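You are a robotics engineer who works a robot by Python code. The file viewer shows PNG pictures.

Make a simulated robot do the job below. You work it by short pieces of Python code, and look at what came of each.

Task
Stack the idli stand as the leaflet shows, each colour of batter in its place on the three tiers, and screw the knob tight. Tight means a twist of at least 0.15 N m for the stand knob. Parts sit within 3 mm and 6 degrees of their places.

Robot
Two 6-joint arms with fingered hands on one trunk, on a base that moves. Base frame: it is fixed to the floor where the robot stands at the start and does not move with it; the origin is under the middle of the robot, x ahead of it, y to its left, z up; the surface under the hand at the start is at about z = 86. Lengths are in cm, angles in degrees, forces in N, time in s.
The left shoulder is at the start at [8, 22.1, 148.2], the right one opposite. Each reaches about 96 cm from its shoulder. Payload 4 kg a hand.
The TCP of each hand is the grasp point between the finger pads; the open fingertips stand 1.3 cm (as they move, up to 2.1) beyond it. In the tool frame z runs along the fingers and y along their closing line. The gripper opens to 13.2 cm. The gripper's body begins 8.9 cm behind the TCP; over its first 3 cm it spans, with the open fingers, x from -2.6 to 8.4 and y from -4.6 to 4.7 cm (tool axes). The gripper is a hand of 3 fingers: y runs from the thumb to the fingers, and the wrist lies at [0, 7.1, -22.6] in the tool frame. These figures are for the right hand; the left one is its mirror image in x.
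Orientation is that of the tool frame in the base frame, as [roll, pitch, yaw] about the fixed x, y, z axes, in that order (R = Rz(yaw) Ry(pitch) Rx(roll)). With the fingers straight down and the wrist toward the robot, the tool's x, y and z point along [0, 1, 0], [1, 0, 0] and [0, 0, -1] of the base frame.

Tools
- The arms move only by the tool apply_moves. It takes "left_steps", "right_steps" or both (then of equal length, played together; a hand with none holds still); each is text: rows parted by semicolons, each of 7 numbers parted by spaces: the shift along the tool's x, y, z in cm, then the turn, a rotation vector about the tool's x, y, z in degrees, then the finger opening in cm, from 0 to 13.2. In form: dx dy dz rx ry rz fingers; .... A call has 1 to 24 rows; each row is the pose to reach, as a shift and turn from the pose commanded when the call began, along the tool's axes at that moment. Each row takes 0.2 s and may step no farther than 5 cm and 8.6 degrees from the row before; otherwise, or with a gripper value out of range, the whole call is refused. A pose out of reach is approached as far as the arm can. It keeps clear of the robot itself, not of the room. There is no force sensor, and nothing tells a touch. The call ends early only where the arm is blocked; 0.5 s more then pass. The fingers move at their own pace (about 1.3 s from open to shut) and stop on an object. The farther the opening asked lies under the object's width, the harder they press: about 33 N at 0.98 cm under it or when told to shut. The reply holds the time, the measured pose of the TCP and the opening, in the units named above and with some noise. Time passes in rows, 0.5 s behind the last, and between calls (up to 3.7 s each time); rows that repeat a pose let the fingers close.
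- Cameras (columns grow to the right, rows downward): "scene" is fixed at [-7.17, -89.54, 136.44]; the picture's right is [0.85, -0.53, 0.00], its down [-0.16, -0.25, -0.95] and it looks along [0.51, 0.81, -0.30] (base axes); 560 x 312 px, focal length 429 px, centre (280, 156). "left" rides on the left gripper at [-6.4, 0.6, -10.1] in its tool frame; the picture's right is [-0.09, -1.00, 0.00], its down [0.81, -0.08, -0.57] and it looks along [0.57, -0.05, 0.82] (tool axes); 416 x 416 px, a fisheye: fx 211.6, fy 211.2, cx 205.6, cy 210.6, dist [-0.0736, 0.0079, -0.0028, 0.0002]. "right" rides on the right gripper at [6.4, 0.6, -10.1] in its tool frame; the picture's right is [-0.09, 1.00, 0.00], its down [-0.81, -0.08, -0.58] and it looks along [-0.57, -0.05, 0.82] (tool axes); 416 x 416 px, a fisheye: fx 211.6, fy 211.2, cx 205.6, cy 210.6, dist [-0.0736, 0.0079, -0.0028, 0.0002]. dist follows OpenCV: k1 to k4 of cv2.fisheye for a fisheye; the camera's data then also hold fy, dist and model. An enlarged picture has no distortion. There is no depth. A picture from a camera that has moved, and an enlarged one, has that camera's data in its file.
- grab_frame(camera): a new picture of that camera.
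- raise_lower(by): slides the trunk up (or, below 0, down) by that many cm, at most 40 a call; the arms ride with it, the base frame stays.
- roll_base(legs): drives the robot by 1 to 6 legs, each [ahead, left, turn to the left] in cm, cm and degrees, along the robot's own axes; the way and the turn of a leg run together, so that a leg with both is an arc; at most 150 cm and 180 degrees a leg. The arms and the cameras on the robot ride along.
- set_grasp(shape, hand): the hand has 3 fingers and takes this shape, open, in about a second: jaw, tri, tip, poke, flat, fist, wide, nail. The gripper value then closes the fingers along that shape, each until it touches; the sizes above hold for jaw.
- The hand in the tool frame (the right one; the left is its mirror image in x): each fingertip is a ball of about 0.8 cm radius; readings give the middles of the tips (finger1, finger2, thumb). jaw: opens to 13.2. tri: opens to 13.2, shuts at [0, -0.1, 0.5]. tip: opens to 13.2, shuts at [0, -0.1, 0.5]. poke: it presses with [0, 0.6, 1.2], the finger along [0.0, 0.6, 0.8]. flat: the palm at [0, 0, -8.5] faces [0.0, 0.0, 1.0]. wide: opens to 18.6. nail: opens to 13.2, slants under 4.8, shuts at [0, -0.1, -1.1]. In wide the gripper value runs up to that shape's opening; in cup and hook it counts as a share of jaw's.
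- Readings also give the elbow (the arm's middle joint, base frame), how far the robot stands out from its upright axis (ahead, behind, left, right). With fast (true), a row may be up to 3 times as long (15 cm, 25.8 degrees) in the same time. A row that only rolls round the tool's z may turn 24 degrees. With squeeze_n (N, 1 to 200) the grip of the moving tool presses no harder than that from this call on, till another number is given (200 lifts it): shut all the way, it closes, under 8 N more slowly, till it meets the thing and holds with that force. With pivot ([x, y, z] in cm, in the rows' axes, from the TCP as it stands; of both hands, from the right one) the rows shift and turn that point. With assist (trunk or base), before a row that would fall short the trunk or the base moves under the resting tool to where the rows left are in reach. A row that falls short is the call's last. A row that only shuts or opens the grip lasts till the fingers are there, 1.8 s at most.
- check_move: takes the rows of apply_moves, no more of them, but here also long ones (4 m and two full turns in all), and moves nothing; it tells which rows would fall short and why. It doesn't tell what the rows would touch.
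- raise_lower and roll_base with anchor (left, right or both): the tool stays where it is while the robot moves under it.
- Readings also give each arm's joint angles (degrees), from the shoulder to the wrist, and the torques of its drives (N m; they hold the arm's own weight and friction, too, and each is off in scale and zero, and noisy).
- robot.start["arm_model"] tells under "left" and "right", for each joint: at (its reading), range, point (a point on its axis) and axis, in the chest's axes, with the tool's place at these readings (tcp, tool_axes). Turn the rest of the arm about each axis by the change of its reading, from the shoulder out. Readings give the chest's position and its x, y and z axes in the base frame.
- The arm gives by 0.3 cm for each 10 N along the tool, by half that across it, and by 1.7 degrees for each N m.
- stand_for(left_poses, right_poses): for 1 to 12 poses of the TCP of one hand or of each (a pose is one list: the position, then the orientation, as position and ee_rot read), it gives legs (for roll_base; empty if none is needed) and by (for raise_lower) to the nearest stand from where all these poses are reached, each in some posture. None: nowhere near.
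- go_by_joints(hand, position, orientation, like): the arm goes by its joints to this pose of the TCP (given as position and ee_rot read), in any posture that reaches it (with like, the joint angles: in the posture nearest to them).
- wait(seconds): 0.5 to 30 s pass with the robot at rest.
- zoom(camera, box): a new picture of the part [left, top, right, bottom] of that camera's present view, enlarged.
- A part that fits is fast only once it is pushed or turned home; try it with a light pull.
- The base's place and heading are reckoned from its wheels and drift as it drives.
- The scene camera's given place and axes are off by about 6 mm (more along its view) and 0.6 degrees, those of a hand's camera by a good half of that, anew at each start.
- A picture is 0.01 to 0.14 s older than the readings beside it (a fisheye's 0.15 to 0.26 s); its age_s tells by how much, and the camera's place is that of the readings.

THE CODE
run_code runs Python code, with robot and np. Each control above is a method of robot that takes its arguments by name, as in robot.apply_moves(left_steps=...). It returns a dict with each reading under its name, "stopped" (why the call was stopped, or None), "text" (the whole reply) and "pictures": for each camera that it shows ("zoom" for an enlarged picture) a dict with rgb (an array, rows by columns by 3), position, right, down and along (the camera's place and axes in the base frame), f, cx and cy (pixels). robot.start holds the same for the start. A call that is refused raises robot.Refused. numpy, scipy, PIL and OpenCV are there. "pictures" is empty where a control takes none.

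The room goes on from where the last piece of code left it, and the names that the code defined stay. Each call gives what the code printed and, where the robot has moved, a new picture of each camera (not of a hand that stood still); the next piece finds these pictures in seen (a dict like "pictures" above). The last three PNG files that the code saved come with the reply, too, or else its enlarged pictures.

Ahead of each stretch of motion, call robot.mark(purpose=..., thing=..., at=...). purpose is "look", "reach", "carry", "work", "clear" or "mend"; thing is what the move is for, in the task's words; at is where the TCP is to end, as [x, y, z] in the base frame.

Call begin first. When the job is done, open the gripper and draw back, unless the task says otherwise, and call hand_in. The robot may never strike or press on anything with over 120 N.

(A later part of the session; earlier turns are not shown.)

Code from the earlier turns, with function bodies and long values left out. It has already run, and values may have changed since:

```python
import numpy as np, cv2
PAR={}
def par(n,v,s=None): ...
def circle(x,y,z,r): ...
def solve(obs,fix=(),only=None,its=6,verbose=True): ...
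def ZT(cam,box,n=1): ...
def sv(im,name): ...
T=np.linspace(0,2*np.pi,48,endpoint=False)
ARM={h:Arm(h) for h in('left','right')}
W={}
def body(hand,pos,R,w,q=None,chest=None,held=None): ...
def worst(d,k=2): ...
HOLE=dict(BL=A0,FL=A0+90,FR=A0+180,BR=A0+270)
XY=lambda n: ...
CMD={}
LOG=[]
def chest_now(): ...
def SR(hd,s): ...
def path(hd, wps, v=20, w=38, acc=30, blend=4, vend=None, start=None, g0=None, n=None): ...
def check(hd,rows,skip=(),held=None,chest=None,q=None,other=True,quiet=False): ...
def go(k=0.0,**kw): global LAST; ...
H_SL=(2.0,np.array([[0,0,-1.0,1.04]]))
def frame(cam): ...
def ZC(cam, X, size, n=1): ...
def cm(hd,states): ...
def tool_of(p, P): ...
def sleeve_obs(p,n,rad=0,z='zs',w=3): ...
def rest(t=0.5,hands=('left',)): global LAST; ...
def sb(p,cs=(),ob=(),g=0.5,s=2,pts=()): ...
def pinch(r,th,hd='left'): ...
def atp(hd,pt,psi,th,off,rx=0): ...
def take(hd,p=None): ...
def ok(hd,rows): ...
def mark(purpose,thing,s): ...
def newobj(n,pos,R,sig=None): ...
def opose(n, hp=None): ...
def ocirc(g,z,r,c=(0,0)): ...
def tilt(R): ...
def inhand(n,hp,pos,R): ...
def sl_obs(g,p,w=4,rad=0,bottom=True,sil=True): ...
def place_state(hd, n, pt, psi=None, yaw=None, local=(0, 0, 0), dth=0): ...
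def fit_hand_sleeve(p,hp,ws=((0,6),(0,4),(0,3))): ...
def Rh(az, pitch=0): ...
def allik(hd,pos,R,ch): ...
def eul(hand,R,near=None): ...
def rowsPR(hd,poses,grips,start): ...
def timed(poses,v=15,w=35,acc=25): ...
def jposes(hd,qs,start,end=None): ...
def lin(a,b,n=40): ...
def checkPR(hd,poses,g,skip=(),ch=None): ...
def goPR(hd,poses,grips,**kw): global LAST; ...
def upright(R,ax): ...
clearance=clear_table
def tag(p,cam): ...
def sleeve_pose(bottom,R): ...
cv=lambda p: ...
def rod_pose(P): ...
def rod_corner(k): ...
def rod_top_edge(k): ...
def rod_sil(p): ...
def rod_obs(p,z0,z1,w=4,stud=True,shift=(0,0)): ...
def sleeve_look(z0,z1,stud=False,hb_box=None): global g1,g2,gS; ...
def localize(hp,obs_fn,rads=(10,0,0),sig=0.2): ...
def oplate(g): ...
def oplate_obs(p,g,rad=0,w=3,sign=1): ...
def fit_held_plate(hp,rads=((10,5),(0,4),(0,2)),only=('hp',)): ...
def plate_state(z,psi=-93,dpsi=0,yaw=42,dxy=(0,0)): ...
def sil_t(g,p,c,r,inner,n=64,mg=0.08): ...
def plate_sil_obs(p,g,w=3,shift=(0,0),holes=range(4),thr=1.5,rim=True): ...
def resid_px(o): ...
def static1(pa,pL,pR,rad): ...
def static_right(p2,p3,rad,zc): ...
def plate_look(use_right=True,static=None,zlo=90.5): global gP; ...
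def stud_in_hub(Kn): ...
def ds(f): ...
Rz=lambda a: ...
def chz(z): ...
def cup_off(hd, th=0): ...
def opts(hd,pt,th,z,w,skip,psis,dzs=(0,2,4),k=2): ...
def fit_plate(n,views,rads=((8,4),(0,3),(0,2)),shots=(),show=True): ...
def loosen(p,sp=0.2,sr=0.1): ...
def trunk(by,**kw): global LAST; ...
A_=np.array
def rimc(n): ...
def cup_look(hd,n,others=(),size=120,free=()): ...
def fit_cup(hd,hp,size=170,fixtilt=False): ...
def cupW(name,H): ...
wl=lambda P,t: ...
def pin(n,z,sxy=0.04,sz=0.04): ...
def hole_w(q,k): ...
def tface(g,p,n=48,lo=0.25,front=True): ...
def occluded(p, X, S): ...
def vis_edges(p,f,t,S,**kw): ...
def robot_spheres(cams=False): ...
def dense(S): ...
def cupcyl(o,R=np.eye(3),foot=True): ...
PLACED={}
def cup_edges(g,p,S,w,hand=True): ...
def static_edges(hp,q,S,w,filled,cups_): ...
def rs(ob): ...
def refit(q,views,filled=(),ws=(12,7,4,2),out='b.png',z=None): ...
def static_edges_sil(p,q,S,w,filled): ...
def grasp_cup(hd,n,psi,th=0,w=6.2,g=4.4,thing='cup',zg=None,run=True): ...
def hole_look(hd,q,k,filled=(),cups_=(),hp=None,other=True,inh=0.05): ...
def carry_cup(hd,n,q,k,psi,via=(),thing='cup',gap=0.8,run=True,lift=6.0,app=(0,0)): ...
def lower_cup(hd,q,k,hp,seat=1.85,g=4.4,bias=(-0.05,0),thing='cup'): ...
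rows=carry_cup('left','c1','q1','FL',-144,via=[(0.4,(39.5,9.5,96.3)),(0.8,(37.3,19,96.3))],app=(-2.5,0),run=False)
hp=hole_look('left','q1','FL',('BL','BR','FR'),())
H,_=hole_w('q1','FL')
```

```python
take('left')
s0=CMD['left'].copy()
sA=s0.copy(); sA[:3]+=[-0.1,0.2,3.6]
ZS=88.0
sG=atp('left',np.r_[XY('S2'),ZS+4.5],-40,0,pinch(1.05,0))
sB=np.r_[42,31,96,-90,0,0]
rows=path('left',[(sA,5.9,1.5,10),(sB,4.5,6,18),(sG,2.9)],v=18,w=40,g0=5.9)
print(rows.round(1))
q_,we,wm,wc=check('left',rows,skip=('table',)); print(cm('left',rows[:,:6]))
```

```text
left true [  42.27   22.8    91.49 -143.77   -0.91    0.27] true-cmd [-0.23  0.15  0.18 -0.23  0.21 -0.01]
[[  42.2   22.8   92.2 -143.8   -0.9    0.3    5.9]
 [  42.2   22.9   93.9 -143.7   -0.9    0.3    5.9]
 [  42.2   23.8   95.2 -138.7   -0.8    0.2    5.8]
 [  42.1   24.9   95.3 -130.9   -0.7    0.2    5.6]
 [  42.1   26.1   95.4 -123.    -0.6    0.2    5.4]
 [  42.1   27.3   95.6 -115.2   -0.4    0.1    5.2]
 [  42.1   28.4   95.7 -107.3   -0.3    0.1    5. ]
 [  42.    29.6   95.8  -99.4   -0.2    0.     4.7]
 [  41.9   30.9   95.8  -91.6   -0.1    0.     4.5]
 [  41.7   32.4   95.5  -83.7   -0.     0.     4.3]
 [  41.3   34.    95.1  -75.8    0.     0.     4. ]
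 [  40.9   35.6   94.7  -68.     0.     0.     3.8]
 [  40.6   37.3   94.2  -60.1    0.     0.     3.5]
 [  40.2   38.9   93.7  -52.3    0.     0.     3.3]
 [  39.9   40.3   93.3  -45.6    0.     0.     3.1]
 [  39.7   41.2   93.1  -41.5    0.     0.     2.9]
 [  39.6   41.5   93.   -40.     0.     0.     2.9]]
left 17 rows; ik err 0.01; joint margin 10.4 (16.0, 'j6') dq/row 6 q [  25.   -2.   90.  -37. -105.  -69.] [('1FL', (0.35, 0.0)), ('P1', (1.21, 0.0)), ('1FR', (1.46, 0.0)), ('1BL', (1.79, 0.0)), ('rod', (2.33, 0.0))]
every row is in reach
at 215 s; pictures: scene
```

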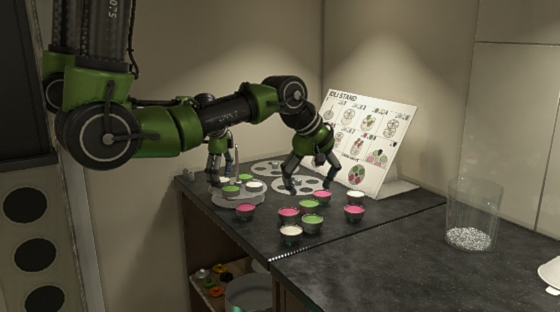

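```python
print(wc['lwall'])
mark('clear','cream cup',sA)
r=go(left=A_([np.r_[s0,5.9]]))
mark('reach','second sleeve',sG-np.r_[0,0,4.5,0,0,0])
r=go(left=rows); rest()
print(ds(sleeve_obs)); print(ds(sl_obs)); print(ds(fit_hand_sleeve)); print(ds(sleeve_look))
hp=frame('left'); z=ZC('left',np.r_[XY('S2'),88.5],110)
ps=ZC('scene',np.r_[XY('R'),90],60)
sv(np.hstack([sb(z,[circle('S2x','S2y','zs','rs'),circle('S2x','S2y','zs','ri'),circle('S1x','S1y','zs','rs')],g=0.6,s=2),sb(hp,g=0.6,s=2)]),'a.png')
pRz=ZC('right',np.r_[XY('R'),89.5],110)
refit('q1',[ps,pRz],('BL','BR','FR','FL'))
```

```text
(2.51, 16.0)
t 216.4 left at [  42.8    22.42   91.5  -144.     -1.      0.3 ] off [ 0.53 -0.38  0.01 -0.23 -0.09  0.03] grip 5.82 tips [[-1.14, 3.62, 0.49], [1.21, 3.73, 0.54], [0.02, -3.79, 0.36]] q [-8.6, -18.8, 0.0, 102.4, -33.5, -58.0, -123.7] tq [-0.05, 3.14, 0.6, 8.12, -0.29, 0.24, 0.02] chest [4.24, -0.24, 158.22] stopped None
t 220.4 left at [ 40.15  41.13  92.99 -40.4   -0.1    0.2 ] off [ 0.56 -0.39  0.   -0.4  -0.1   0.2 ] grip 3.03 tips [[-1.22, 2.27, 0.48], [1.21, 2.32, 0.46], [-0.09, -2.42, 0.42]] q [24.4, -2.2, 0.0, 90.0, -36.8, -104.6, -68.3] tq [-0.03, 8.51, 0.49, 7.48, -0.44, -0.25, 0.01] chest [4.28, -0.19, 158.22] stopped None
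t 220.9 left at [ 40.14  41.14  92.99 -40.4   -0.1    0.2 ] off [ 0.55 -0.38  0.   -0.4  -0.1   0.2 ] grip 2.96 tips [[-1.22, 2.27, 0.48], [1.21, 2.32, 0.46], [-0.01, -2.32, 0.39]] q [24.4, -2.2, 0.0, 90.0, -36.9, -104.6, -68.4] tq [-0.12, 7.61, 0.41, 7.87, -0.36, -0.21, 0.0] chest [4.28, -0.19, 158.22] stopped None
circle + NULL n 'x' + n 'y' + z 'rs' () circle + NULL n 'x' + n 'y' + z 'ri' () =cs, rad best_shift + NULL p, cs rad () (0, 0) =sh edges_s + NULL p, cs 0 T sh, w -1 2 ('w', 'sign', 'thr') () edges_s + NULL p, cs 1 T sh, w 1 2 ('w', 'sign', 'thr') ()
ocirc + NULL g 0 'rs' () ocirc + NULL g 0 'ri' () =cs, rad best_shift + NULL p, cs rad () (0, 0) =sh edges_s + NULL p, cs 0 T sh, w -1 2 ('w', 'sign', 'thr') () edges_s + NULL p, cs 1 T sh, w 1 2 ('w', 'sign', 'thr') () =o bottom o append + NULL|self edges + NULL p ocirc + NULL g <code object <lambda> at 0x7fcd779ac490, file "code31", line 36> 'rs' () facing + NULL g, p 70 () w 0.7 1.3 ('w', 'thr', 'sm') () () sil o (1, -1) s =s edges + NULL p osil + NULL g, p 'rs' -0.1 -2.7 s () TL w 0.7 1.2 ('w', 'thr', 'sm') () =s += =o o =s
opose + NULL 'hs' hp () =g ws =rad, w sl_obs + NULL g, p w, rad () =o solve + NULL o 'hs' 'hsw' False ('only', 'fix', 'verbose') () =sd opose + NULL 'hs' () PAR () =oo, RR print + NULL 'in tool: centre' oo 1.4 RR None None 2 * - 'axis' RR None None 2 () g o
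frame + NULL 'left' () =Hn opose + NULL 'hs' Hn () =gS Hn 'shot' =s gS + NULL PAR () 0 2 1.4 - =zc range + NULL 3 () =i (0, 0.2) PRI s '_p' i (0, 0.1) PRI s '_r' i ZC + NULL 'left' XY + NULL 'R' () zc 1 - + 110 3 () =g1 ZC + NULL 'scene' XY + NULL 'R' () zc 0.5 - + 60 3 () =g2 ((8, 10), (4, 0), (3, 0)) =w, rad rad best_shift + NULL g1 rod_sil + NULL g1 () k =k rod_edge + NULL k, z0 z1 () =k rad () 1 0 * (0, 0) =sh1 rad best_shift + NULL g2 ocirc + NULL gS 0 'rs' () ocirc + NULL gS 0 'ri' () rad () (0, 0) =sh2 rod_obs + NULL g1 z0, z1 w, stud sh1 () =ro sl_obs + NULL gS g1 min + NULL w 4 () () edges_s + NULL g2 ocirc + NULL gS 0 'rs' () T sh2 3 -1 1 ('w', 'sign', 'thr') () edges_s + NULL g2 ocirc + NULL gS 0 'ri' () T sh2 3 1 1 ('w', 'sign', 'thr') () edges_s + NULL g2 osil + NULL gS g2 'rs' -0.2 -1.2 -1 () TL sh2 3 1 ('w', 'thr') () edges_s + NULL g2 osil + NULL gS g2 'rs' -0.1 -0.8 1 () TL sh2 3 1 ('w', 'thr') () + =so solve + NULL ro, so + 'hs' s '_' + 'hsw' False ('only', 'fix', 'verbose') () =sd gS + NULL PAR () =o_ =R_ print + NULL 'sleeve bottom' o_ PAR 'Hs' R_ None None 2 * - PAR 'Rx' PAR 'Ry' 0 - 'tilt' tilt + NULL R_ () () pp + NULL sd 'hs' s () range + NULL 4 () k =k rod_edge + NULL k, z0 2 - z1 () =rc =k sv + NULL sb + NULL g1 cv + NULL g1 () rc + ro so + 0.7 ('g',) () 'b.png' () sv + NULL sb + NULL g2 cv + NULL g2 () rc + ro, so + 0.6 ('g',) () 'c.png' () Hn =k =k
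q1 [(0.07, 32), (0.03, 18)] pos [45.88 18.63 89.56] tilt [ 0.04 -0.12] yaw 33.50
at 221 s; pictures: scene, left, a.png, b.png
```

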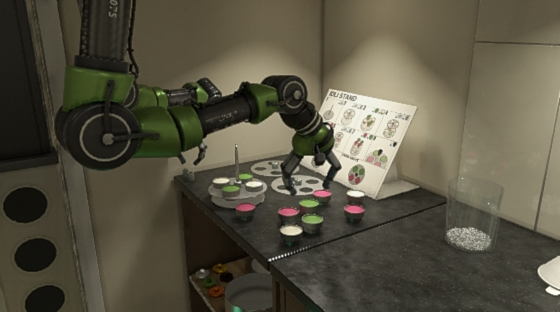

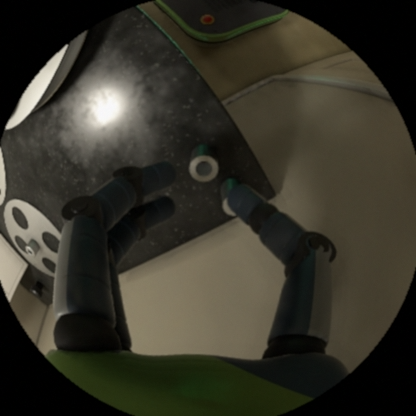

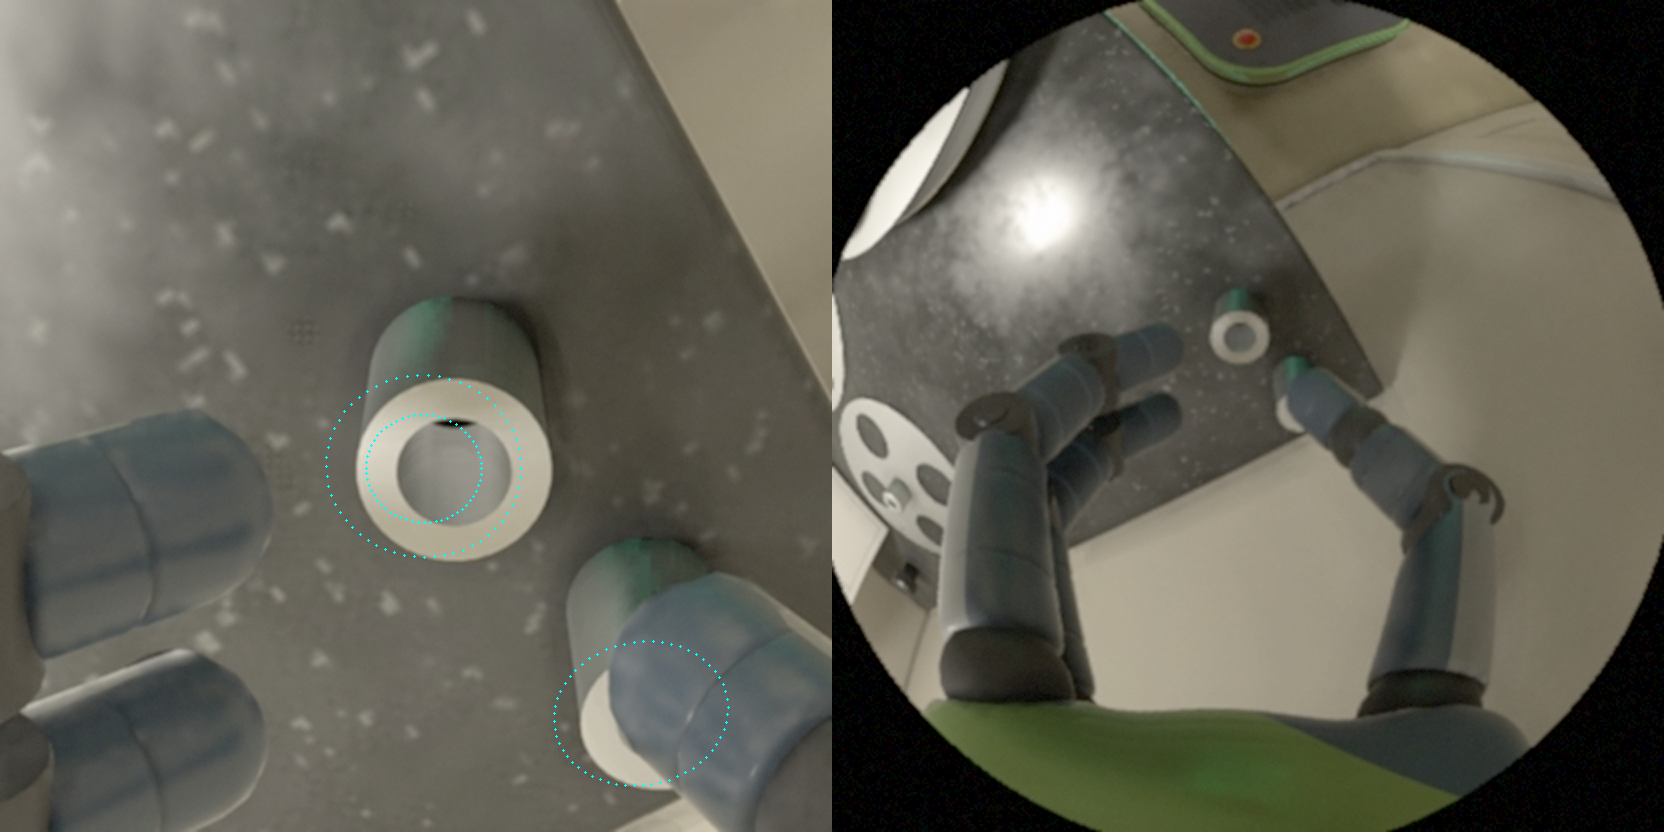

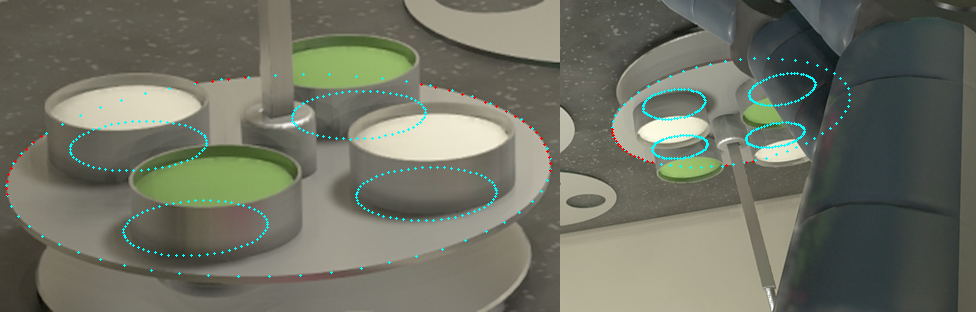

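```python
newobj('q1',A_([45.9,18.63,89.57]),Rz(42))
def tier_cups(t,zp,views=None,show=True):
    ps=ZC('scene',np.r_[XY('R'),zp+0.8],60); out=[]; ob=[]; cs=[]
    for k in HOLE:
        n='T%d%s'%(t,k); p0=A_(XY('R'))+5.3*A_([np.cos(np.radians(HOLE[k])),np.sin(np.radians(HOLE[k]))])
        par(n+'x',p0[0],0.3); par(n+'y',p0[1],0.3); par(n+'z',zp+1.72,0.04)
        f=circle(n+'x',n+'y',n+'z','rout'); cs.append(f)
        S=np.concatenate([cupcyl(v,foot=False) for kk,v in PLACED.items() if kk!='%d%s'%(t,k)]+[A_([[PAR['Rx'],PAR['Ry'],zz,0.5 if zz>zp+2 else 1.2] for zz in np.arange(zp+0.8,103,0.4)])]+[dense(S_) for S_ in robot_spheres()])
        for w in (5,3):
            o=vis_edges(ps,f,T,S,w=w,thr=1.5)
            if o is not None: solve([o],only=(n,),verbose=False)
        if o is not None: ob.append(o)
        print(k,'off nominal',(A_([PAR[n+'x'],PAR[n+'y']])-p0).round(2),'rim above plate %.2f'%(PAR[n+'z']-zp),rs([o]) if o is not None else None)
    sv(sb(ps,cs,ob,g=0.7,s=2),'b.png')
tier_cups(1,89.57)
def sleeve_hover(n):
    hp=frame('left'); s=loosen(hp,0.4,0.1); z=ZC('left',np.r_[XY(n),88.5],110)
    for rad in (22,0,0):
        o=sleeve_obs(z,n,rad); solve(o,only=(s+'_p',),verbose=False)
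    print(rs(o),np.round([PAR[s+'_p%d'%i] for i in range(3)],2)); take('left',hp)
    sv(sb(z,[circle(m+'x',m+'y','zs','rs') for m in ('S1','S2')]+[circle(n+'x',n+'y',86.07,'rs')],o,g=0.6,s=2),'a.png')
    return hp
hp=sleeve_hover('S2')
```

```text
BL off nominal [0.09 0.15] rim above plate 1.72 [(0.5, 32)]
FL off nominal [0.17 0.27] rim above plate 1.73 [(0.22, 48)]
FR off nominal [0.08 0.39] rim above plate 1.71 [(0.67, 48)]
BR off nominal [0.03 0.34] rim above plate 1.73 [(0.32, 42)]
[(0.04, 48), (0.06, 48)] [-0.33 -0.04  0.02]
left true [ 39.88  41.44  92.93 -39.98  -0.01   0.17] true-cmd [ 0.29 -0.08 -0.06  0.02 -0.01  0.17]
at 221 s; pictures: b.png, a.png
```

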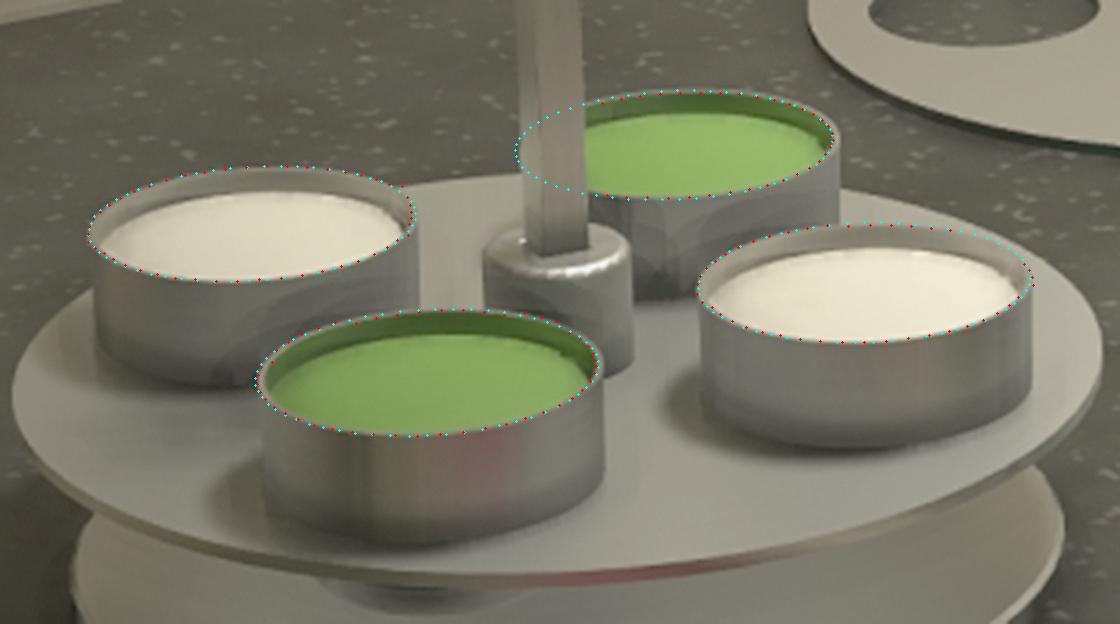

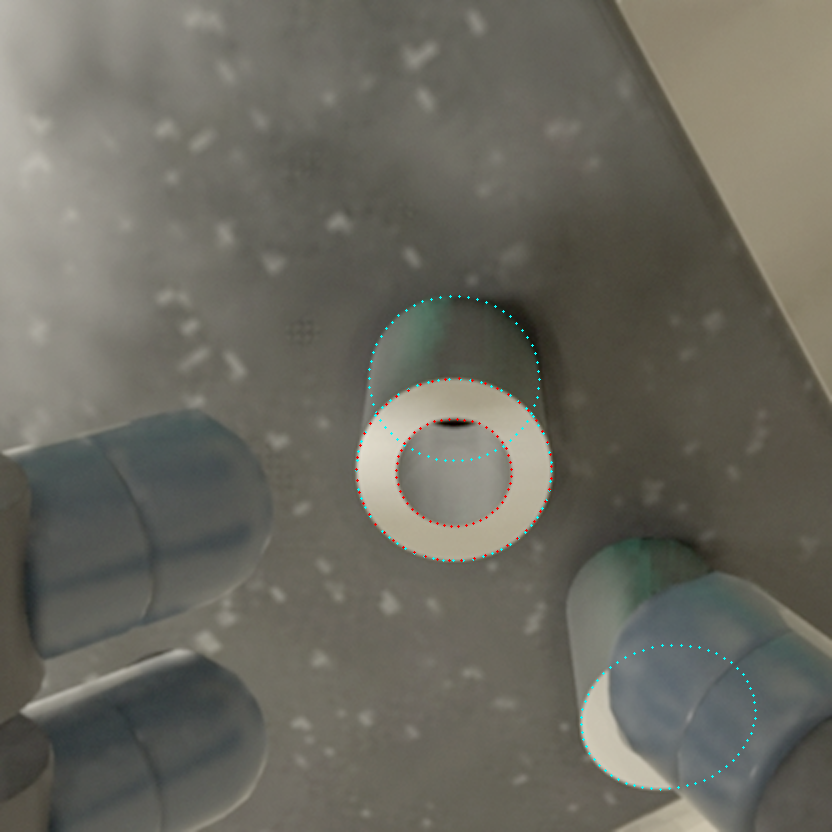

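```python
for k in HOLE: PLACED['1'+k]=np.r_[hole_w('q1',k)[0][:2],91.37]
sG=atp('left',np.r_[XY('S2'),ZS],-40,0,pinch(1.05,0))
sH=sG.copy(); sH[2]+=2.4
rows=path('left',[(sH,2.9,0.8),(sG,2.9,0,5)],v=8,acc=16)
check('left',rows,skip=('table',)); ok('left',rows)
mark('reach','second sleeve',sG)
r=go(left=rows); rest()
hp=frame('left'); s=loosen(hp,0.4,0.1); z=ZC('left',np.r_[XY('S2'),88.5],110)
for rad in (22,0,0):
    o=sleeve_obs(z,'S2',rad); solve(o,only=(s+'_p',),verbose=False)
take('left',hp); p_,R_=tool_of(hp,PAR); print('sleeve top in tool',(R_.T@(np.r_[XY('S2'),PAR['zs']]-p_)).round(2),'want',pinch(1.05,0))
sv(sb(z,[circle(m+'x',m+'y','zs','rs') for m in ('S1','S2')],o,g=0.6,s=2),'a.png')
```

```text
left 6 rows; ik err 0.01; joint margin 10.7 (0.0, 'j6') dq/row 2 q [ 25.  -1.  81. -36. -98. -64.] [('S2', (0.53, 5.0)), ('S1', (0.98, 5.0)), ('lwall', (2.51, 2.5)), ('P1', (9.81, 5.0)), ('1FL', (11.17, 5.0))]
t 222.5 left at [ 39.9   41.26  88.52 -40.4   -0.2    0.3 ] off [ 0.31 -0.26  0.03 -0.4  -0.2   0.3 ] grip 2.96 tips [[-1.22, 2.27, 0.48], [1.21, 2.32, 0.46], [-0.01, -2.32, 0.39]] q [24.7, -1.0, 0.0, 81.2, -36.0, -98.3, -64.0] tq [-0.56, 8.68, 0.56, 7.19, -0.27, -0.16, 0.06] chest [4.29, -0.19, 158.22] stopped None
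t 223.0 left at [ 39.94  41.25  88.51 -40.4   -0.2    0.2 ] off [ 0.35 -0.27  0.02 -0.4  -0.2   0.2 ] grip 2.96 tips [[-1.22, 2.27, 0.48], [1.21, 2.32, 0.46], [-0.01, -2.32, 0.39]] q [24.7, -1.0, 0.0, 81.1, -36.0, -98.3, -64.0] tq [-0.11, 8.42, 0.68, 7.52, -0.34, -0.28, 0.02] chest [4.32, -0.18, 158.29] stopped None
left true [ 39.58  41.54  88.55 -40.03  -0.12   0.16] true-cmd [-0.01  0.02  0.06 -0.03 -0.12  0.16]
sleeve top in tool [ 0.01  0.21 -0.27] want [0.02 0.19 0.49]
at 223 s; pictures: scene, left, a.png
```

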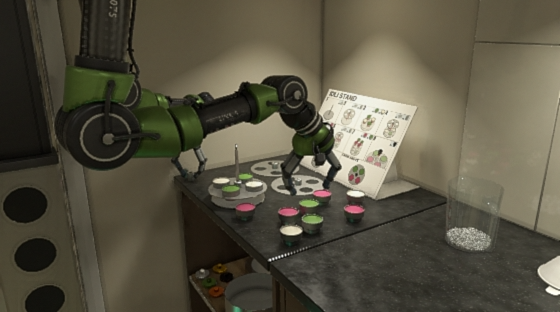

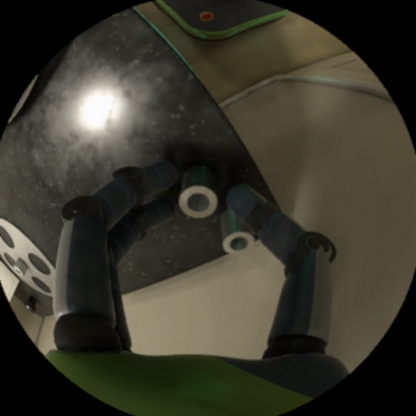

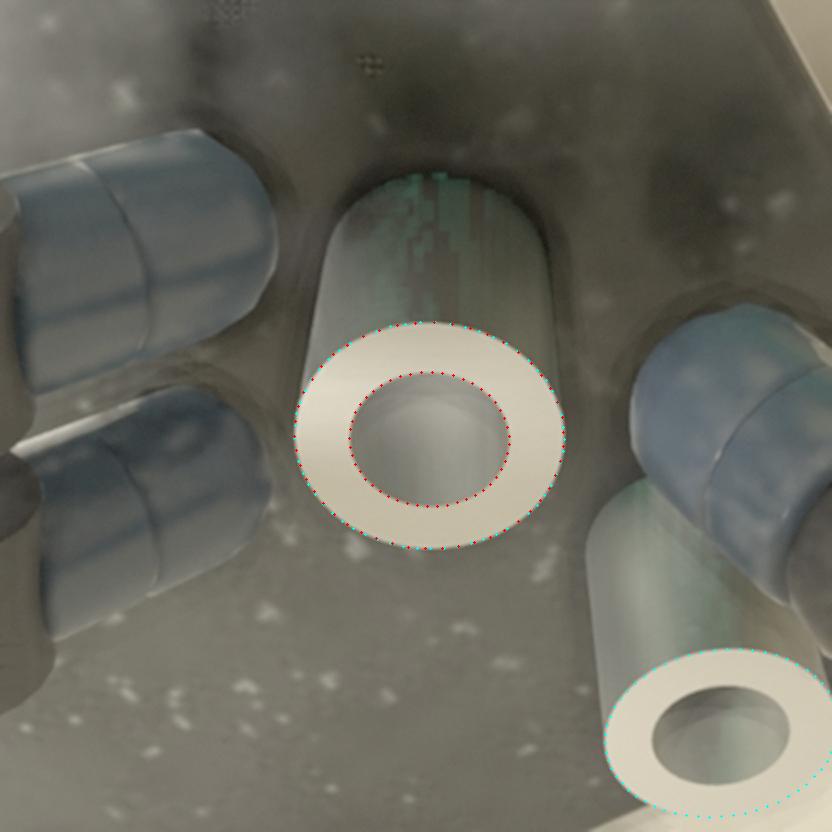

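```python
r=go(left=A_([np.r_[CMD['left'],1.15]]),squeeze_n=6); rest()
hp=frame('left')
inhand('hs',hp,np.r_[XY('S2'),PAR['zs']],np.eye(3))
def sleeve_in_hand(hp=None,ws=((10,5),(0,4),(0,3))):
    hp=hp or frame('left'); g=opose('hs',hp); z=ZC('left',g(PAR)[0]-[0,0,0.7],110)
    g,o=fit_hand_sleeve(z,hp,ws)
    o_,R_=g(PAR); print('top',o_.round(2),'tilt',tilt(R_).round(1),'top in tool',opose('hs')(PAR)[0].round(2),rs([x for x in o if x is not None]))
    sv(sb(z,[ocirc(g,0,'rs'),ocirc(g,0,'ri'),ocirc(g,-2.8,'rs')],[x for x in o if x is not None],g=0.6,s=2),'a.png')
    return hp
hp=sleeve_in_hand(hp)
```

```text
t 224.2 left at [ 39.91  41.25  88.51 -40.4   -0.1    0.2 ] off [ 0.33 -0.29 -0.04 -0.37  0.02  0.04] grip 1.58 tips [[-1.17, 1.6, 0.47], [1.17, 1.47, 0.44], [-0.02, -1.39, 0.33]] q [24.7, -1.0, 0.0, 81.2, -36.0, -98.3, -64.0] tq [-0.37, 8.95, 0.45, 7.19, -0.37, -0.29, 0.06] chest [4.31, -0.18, 158.29] stopped None
t 224.7 left at [ 39.92  41.25  88.52 -40.4   -0.1    0.2 ] off [ 0.34 -0.29 -0.03 -0.37  0.02  0.04] grip 1.58 tips [[-1.17, 1.6, 0.47], [1.17, 1.47, 0.44], [-0.02, -1.39, 0.33]] q [24.7, -1.0, 0.0, 81.2, -36.0, -98.3, -64.0] tq [0.05, 7.75, 0.52, 7.72, -0.36, -0.25, 0.05] chest [4.31, -0.18, 158.29] stopped None
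in tool: centre [0.04 0.3  1.09] axis [-0.01  0.05 -1.  ]
top [39.78 41.3  88.89] tilt [ 2.  -2.6] top in tool [ 0.02  0.37 -0.31] [(0.09, 48), (0.14, 48), (0.58, 22), (0.39, 9), (0.13, 8)]
at 225 s; pictures: scene, left, a.png
```

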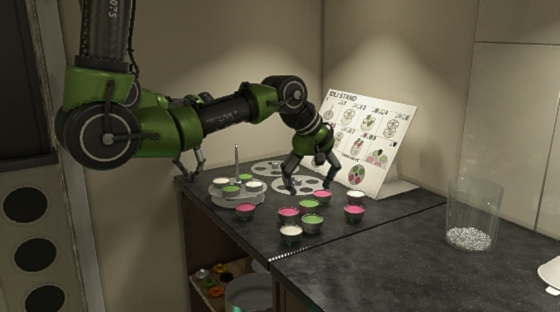

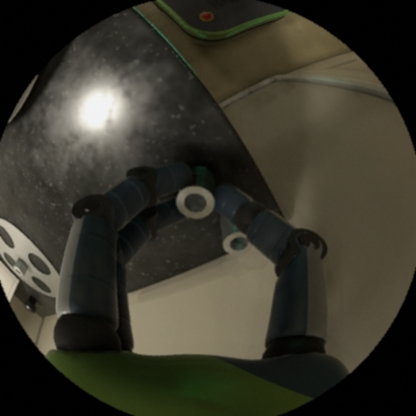

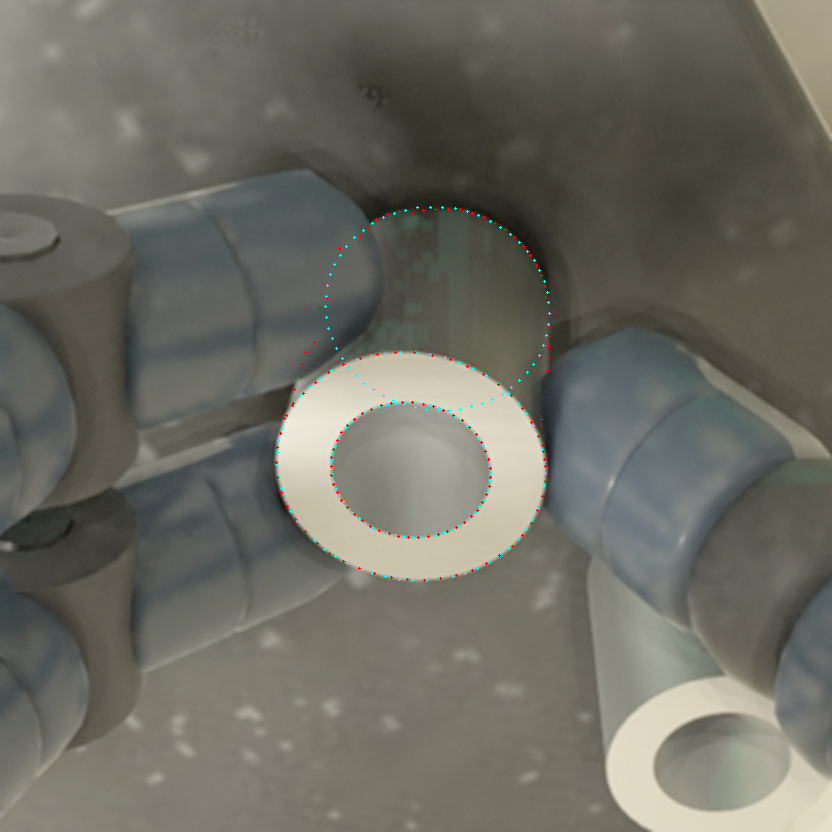

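```python
s1=CMD['left'].copy(); s1[:3]+=[0.3,-0.3,1.0]
mark('carry','second sleeve',np.r_[XY('R'),95.3])
r=go(left=path('left',[(s1,1.15)],v=4,acc=12)); rest()
hp=sleeve_in_hand()
```

```text
t 225.7 left at [ 40.27  40.9   89.5  -40.4   -0.1    0.3 ] off [ 0.39 -0.34 -0.05 -0.37  0.02  0.14] grip 1.58 tips [[-1.17, 1.6, 0.47], [1.17, 1.47, 0.44], [-0.02, -1.39, 0.33]] q [24.1, -1.1, 0.0, 83.0, -36.0, -100.0, -64.6] tq [-0.19, 8.36, 0.65, 7.79, -0.36, -0.33, -0.03] chest [4.31, -0.18, 158.29] stopped None
t 226.2 left at [ 40.23  40.9   89.51 -40.4   -0.1    0.2 ] off [ 0.35 -0.34 -0.04 -0.37  0.02  0.04] grip 1.58 tips [[-1.17, 1.6, 0.47], [1.17, 1.47, 0.44], [-0.02, -1.39, 0.33]] q [24.1, -1.2, 0.0, 83.1, -36.0, -100.0, -64.6] tq [-0.18, 8.06, 0.63, 7.54, -0.37, -0.27, 0.02] chest [4.31, -0.18, 158.29] stopped None
in tool: centre [0.04 0.29 1.1 ] axis [-0.01  0.06 -1.  ]
top [40.03 41.14 89.8 ] tilt [ 2.3 -2.4] top in tool [ 0.03  0.37 -0.3 ] [(0.2, 48), (0.25, 48), (0.3, 22), (1.14, 10), (0.31, 8)]
at 226 s; pictures: scene, left, a.png
```

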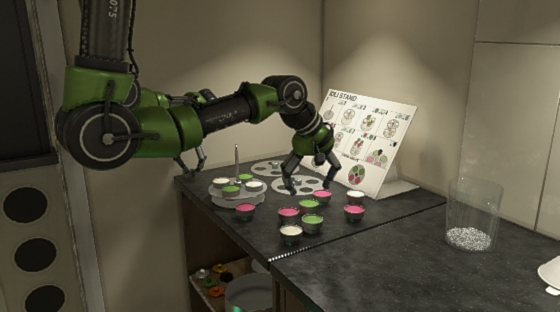

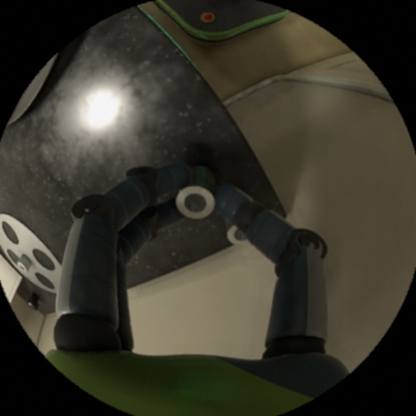

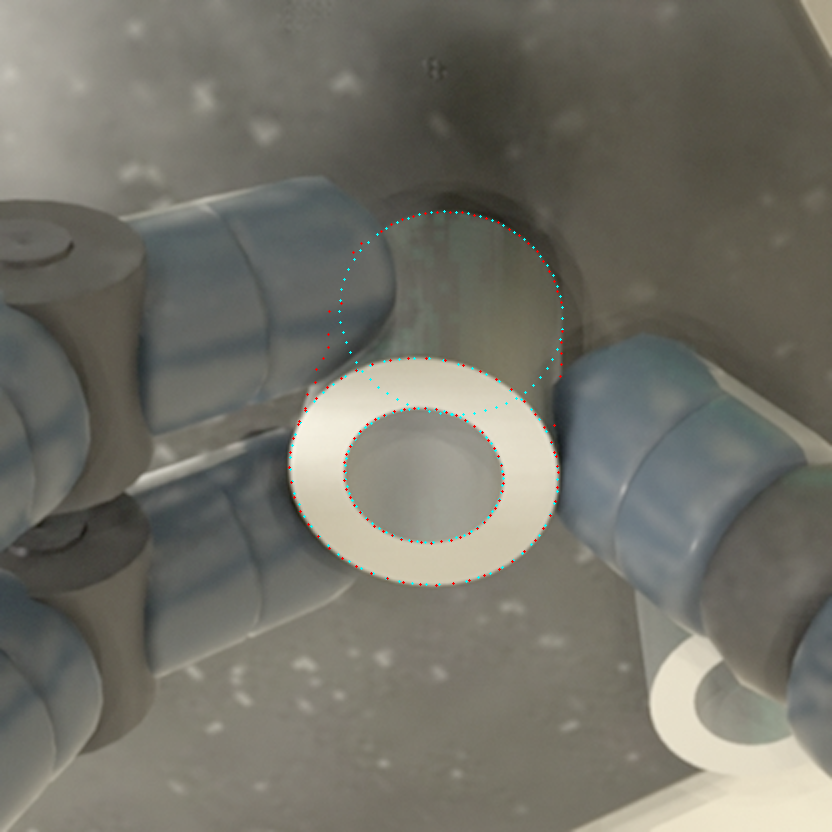

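```python
take('left',hp)
s0=CMD['left'].copy()
def sleeve_state(zb,psi,dxy=(0,0)): return place_state('left','hs',np.r_[A_(XY('R'))+dxy,zb],psi=psi,local=(0,0,-PAR['Hs']))
sT=sleeve_state(103.8,-115); print(sT,PAR['Hs'])
sA=s0+np.r_[1.5,-2,2.5,-6,0,0]
sB=np.r_[44.5,31,100,-85,sT[4],sT[5]]
sC=sT+np.r_[0,3.5,1.2,5,0,0]
rows=path('left',[(sA,1.15,2,12),(sB,1.15,6,18),(sC,1.15,3,16),(sT,1.15,0,8)],v=18,acc=25)
print(H_SL[1].round(1).tolist())
q_,we,wm,wc=check('left',rows,skip=('table','S2'),held=H_SL); print(cm('left',rows[:,:6]),wc['lwall'])
```

```text
left true [ 39.73  41.35  89.5  -39.92  -0.08   0.14] true-cmd [-0.15  0.11 -0.05  0.11  0.04 -0.02]
[  46.03   18.94  106.28 -115.     -0.46   -3.2 ] 2.7913264922175927
[[0.0, 0.0, -1.0, 1.0]]
left 15 rows; ik err 0.01; joint margin 12.7 (2.0, 'j6') dq/row 5 q [ -15.   -7.  118.  -37. -101. -111.] [('held-rod', (0.44, 14.0)), ('S1', (1.4, 0.0)), ('rod', (2.32, 12.5)), ('held-S1', (2.4, 0.0)), ('lwall', (2.96, 0.0))]
every row is in reach (2.96, 0.0)
at 226 s; pictures: scene
```

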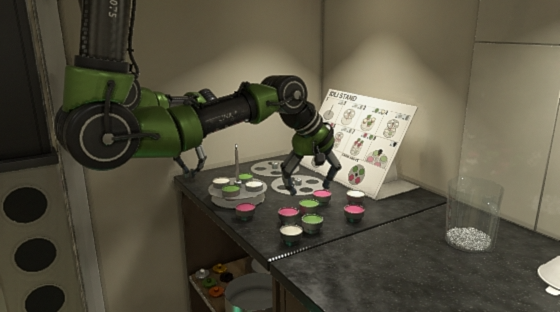

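```python
r=go(left=rows); rest(); del W['S2']
hp=sleeve_in_hand()
hp=sleeve_look(93,100.8,stud=True)
```

```text
t 229.7 left at [  46.38   18.35  106.16 -115.5    -0.3    -2.9 ] off [ 0.35 -0.59 -0.12 -0.5   0.16  0.3 ] grip 1.15 tips [[-1.23, 1.41, 0.52], [1.2, 1.3, 0.49], [-0.05, -1.55, 0.4]] q [-15.1, -6.9, 0.0, 117.6, -37.2, -100.8, -110.4] tq [-0.08, 6.33, 0.51, 7.86, -0.25, 0.22, 0.08] chest [4.31, -0.19, 158.32] stopped None
t 230.2 left at [  46.39   18.35  106.16 -115.5    -0.2    -2.9 ] off [ 0.36 -0.59 -0.12 -0.5   0.26  0.3 ] grip 1.15 tips [[-1.23, 1.41, 0.52], [1.2, 1.3, 0.49], [-0.05, -1.55, 0.4]] q [-15.0, -6.9, 0.0, 117.6, -37.1, -100.8, -110.3] tq [0.02, 6.54, 0.5, 7.96, -0.35, 0.14, 0.02] chest [4.32, -0.19, 158.32] stopped None
in tool: centre [-0.03  0.27  0.92] axis [ 0.06  0.04 -1.  ]
top [ 46.    18.4  106.67] tilt [ 3.5 -0.8] top in tool [ 0.06  0.32 -0.48] [(0.78, 5), (1.43, 10), (1.2, 12), (0.52, 4), (2.77, 4)]
sleeve bottom [  0.17  -0.28 104.1 ] tilt [ 4.31 -1.64]
hsu=-1.36(0.14)  hsv=5.04(0.13)  hsx=0.06(0.01)  hsy=0.35(0.00)  hsz=-0.51(0.02)  s81_p0=-0.04(0.01)  s81_p1=0.42(0.02)  s81_p2=0.04(0.02)  s81_r0=0.29(0.09)  s81_r1=0.03(0.06)  s81_r2=-0.11(0.08)
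at 230 s; pictures: scene, left, a.png, b.png, c.png
```

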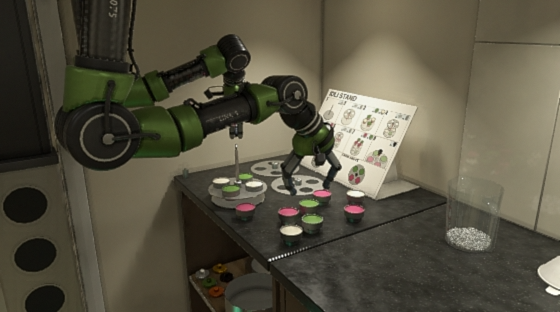

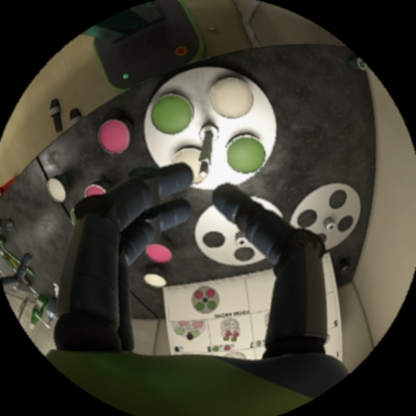

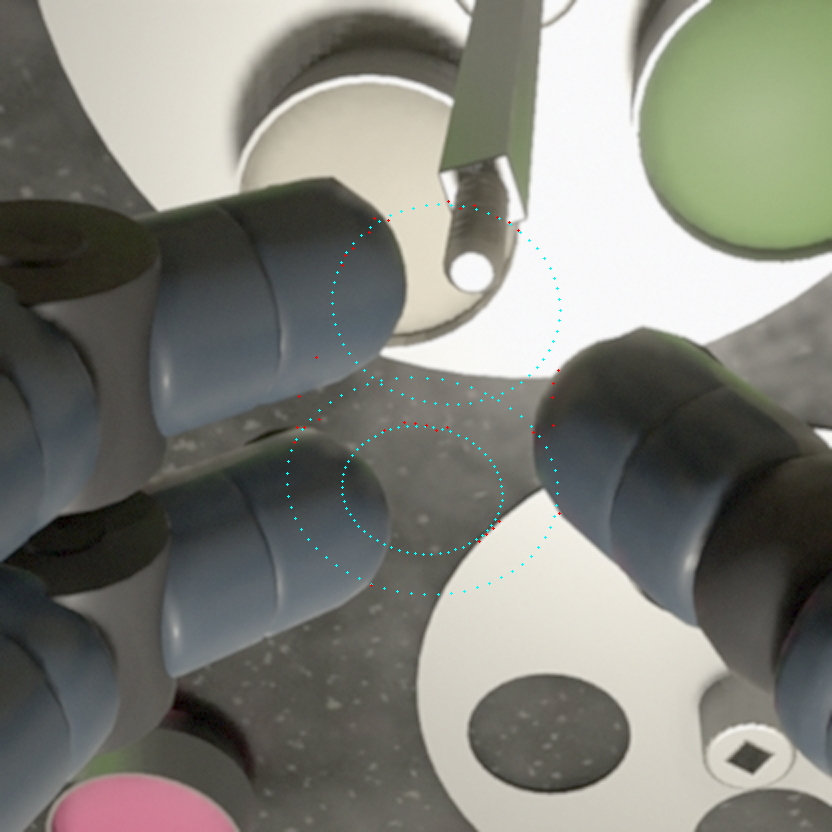

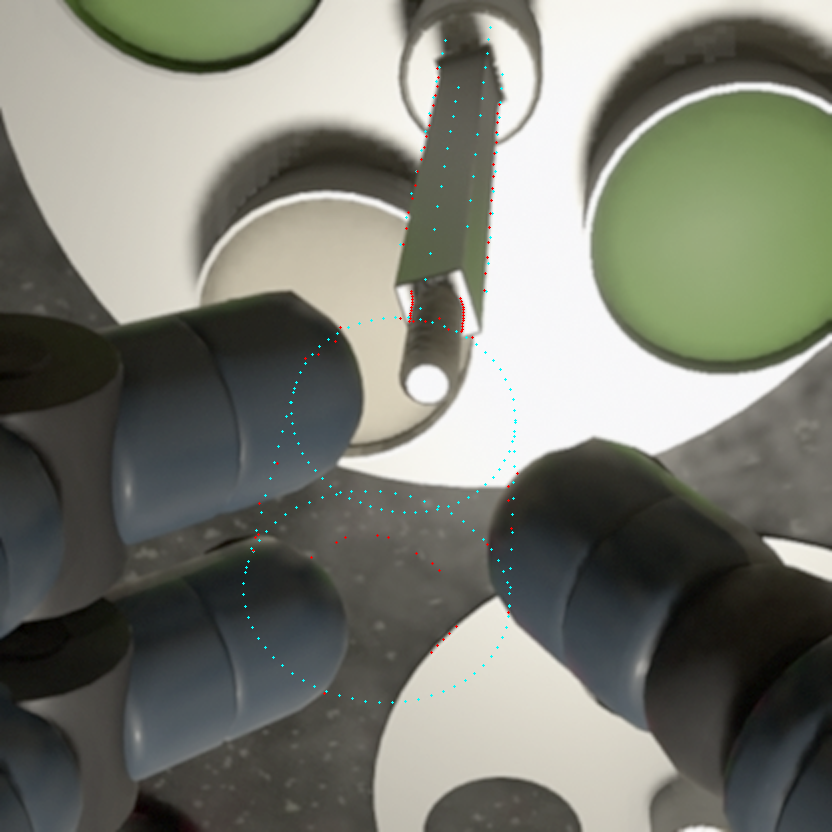

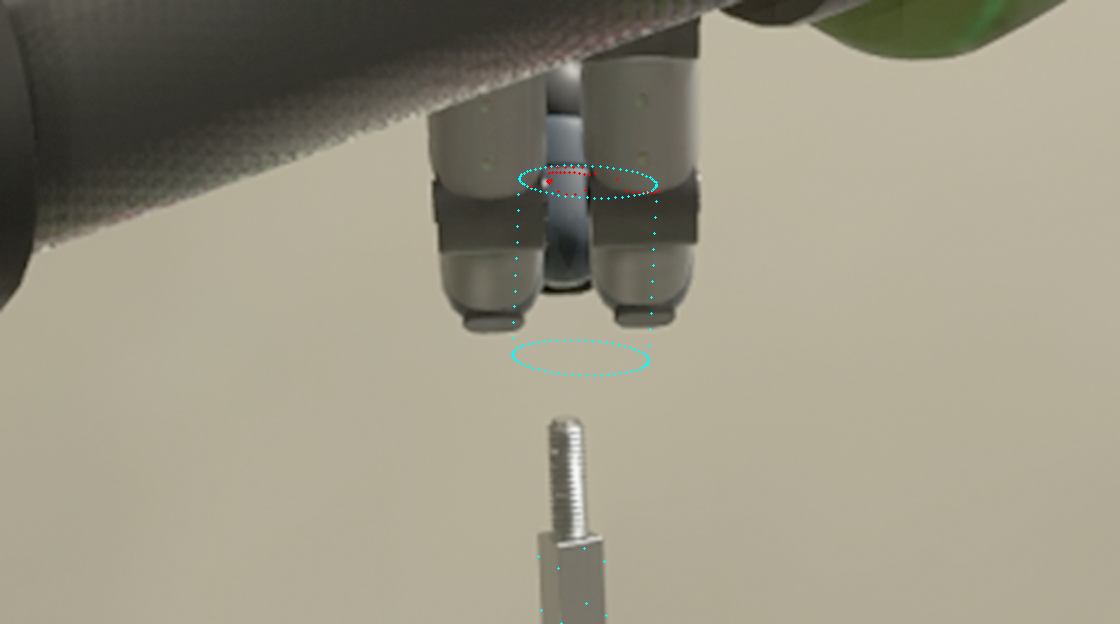

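```python
pL=frame('left'); pR=frame('right')
sv(np.hstack([sb(pL,g=0.55,s=2),sb(pR,g=0.55,s=2)]),'a.png')
sv(sb(ZT('scene',(160,140,340,240)),g=0.6,s=2),'b.png')
sv(np.hstack([sb(ZT('left',(250,10,410,170)),g=0.5,s=2),sb(ZT('left',(120,0,280,160)),g=0.5,s=2)]),'c.png')
print([ (r_['t'],r_['left_grip_width']) for r_ in LOG[-4:]])
```

```text
[(222.5, 2.96), (224.2, 1.58), (225.7, 1.58), (229.7, 1.15)]
at 230 s; pictures: a.png, b.png, c.png
```

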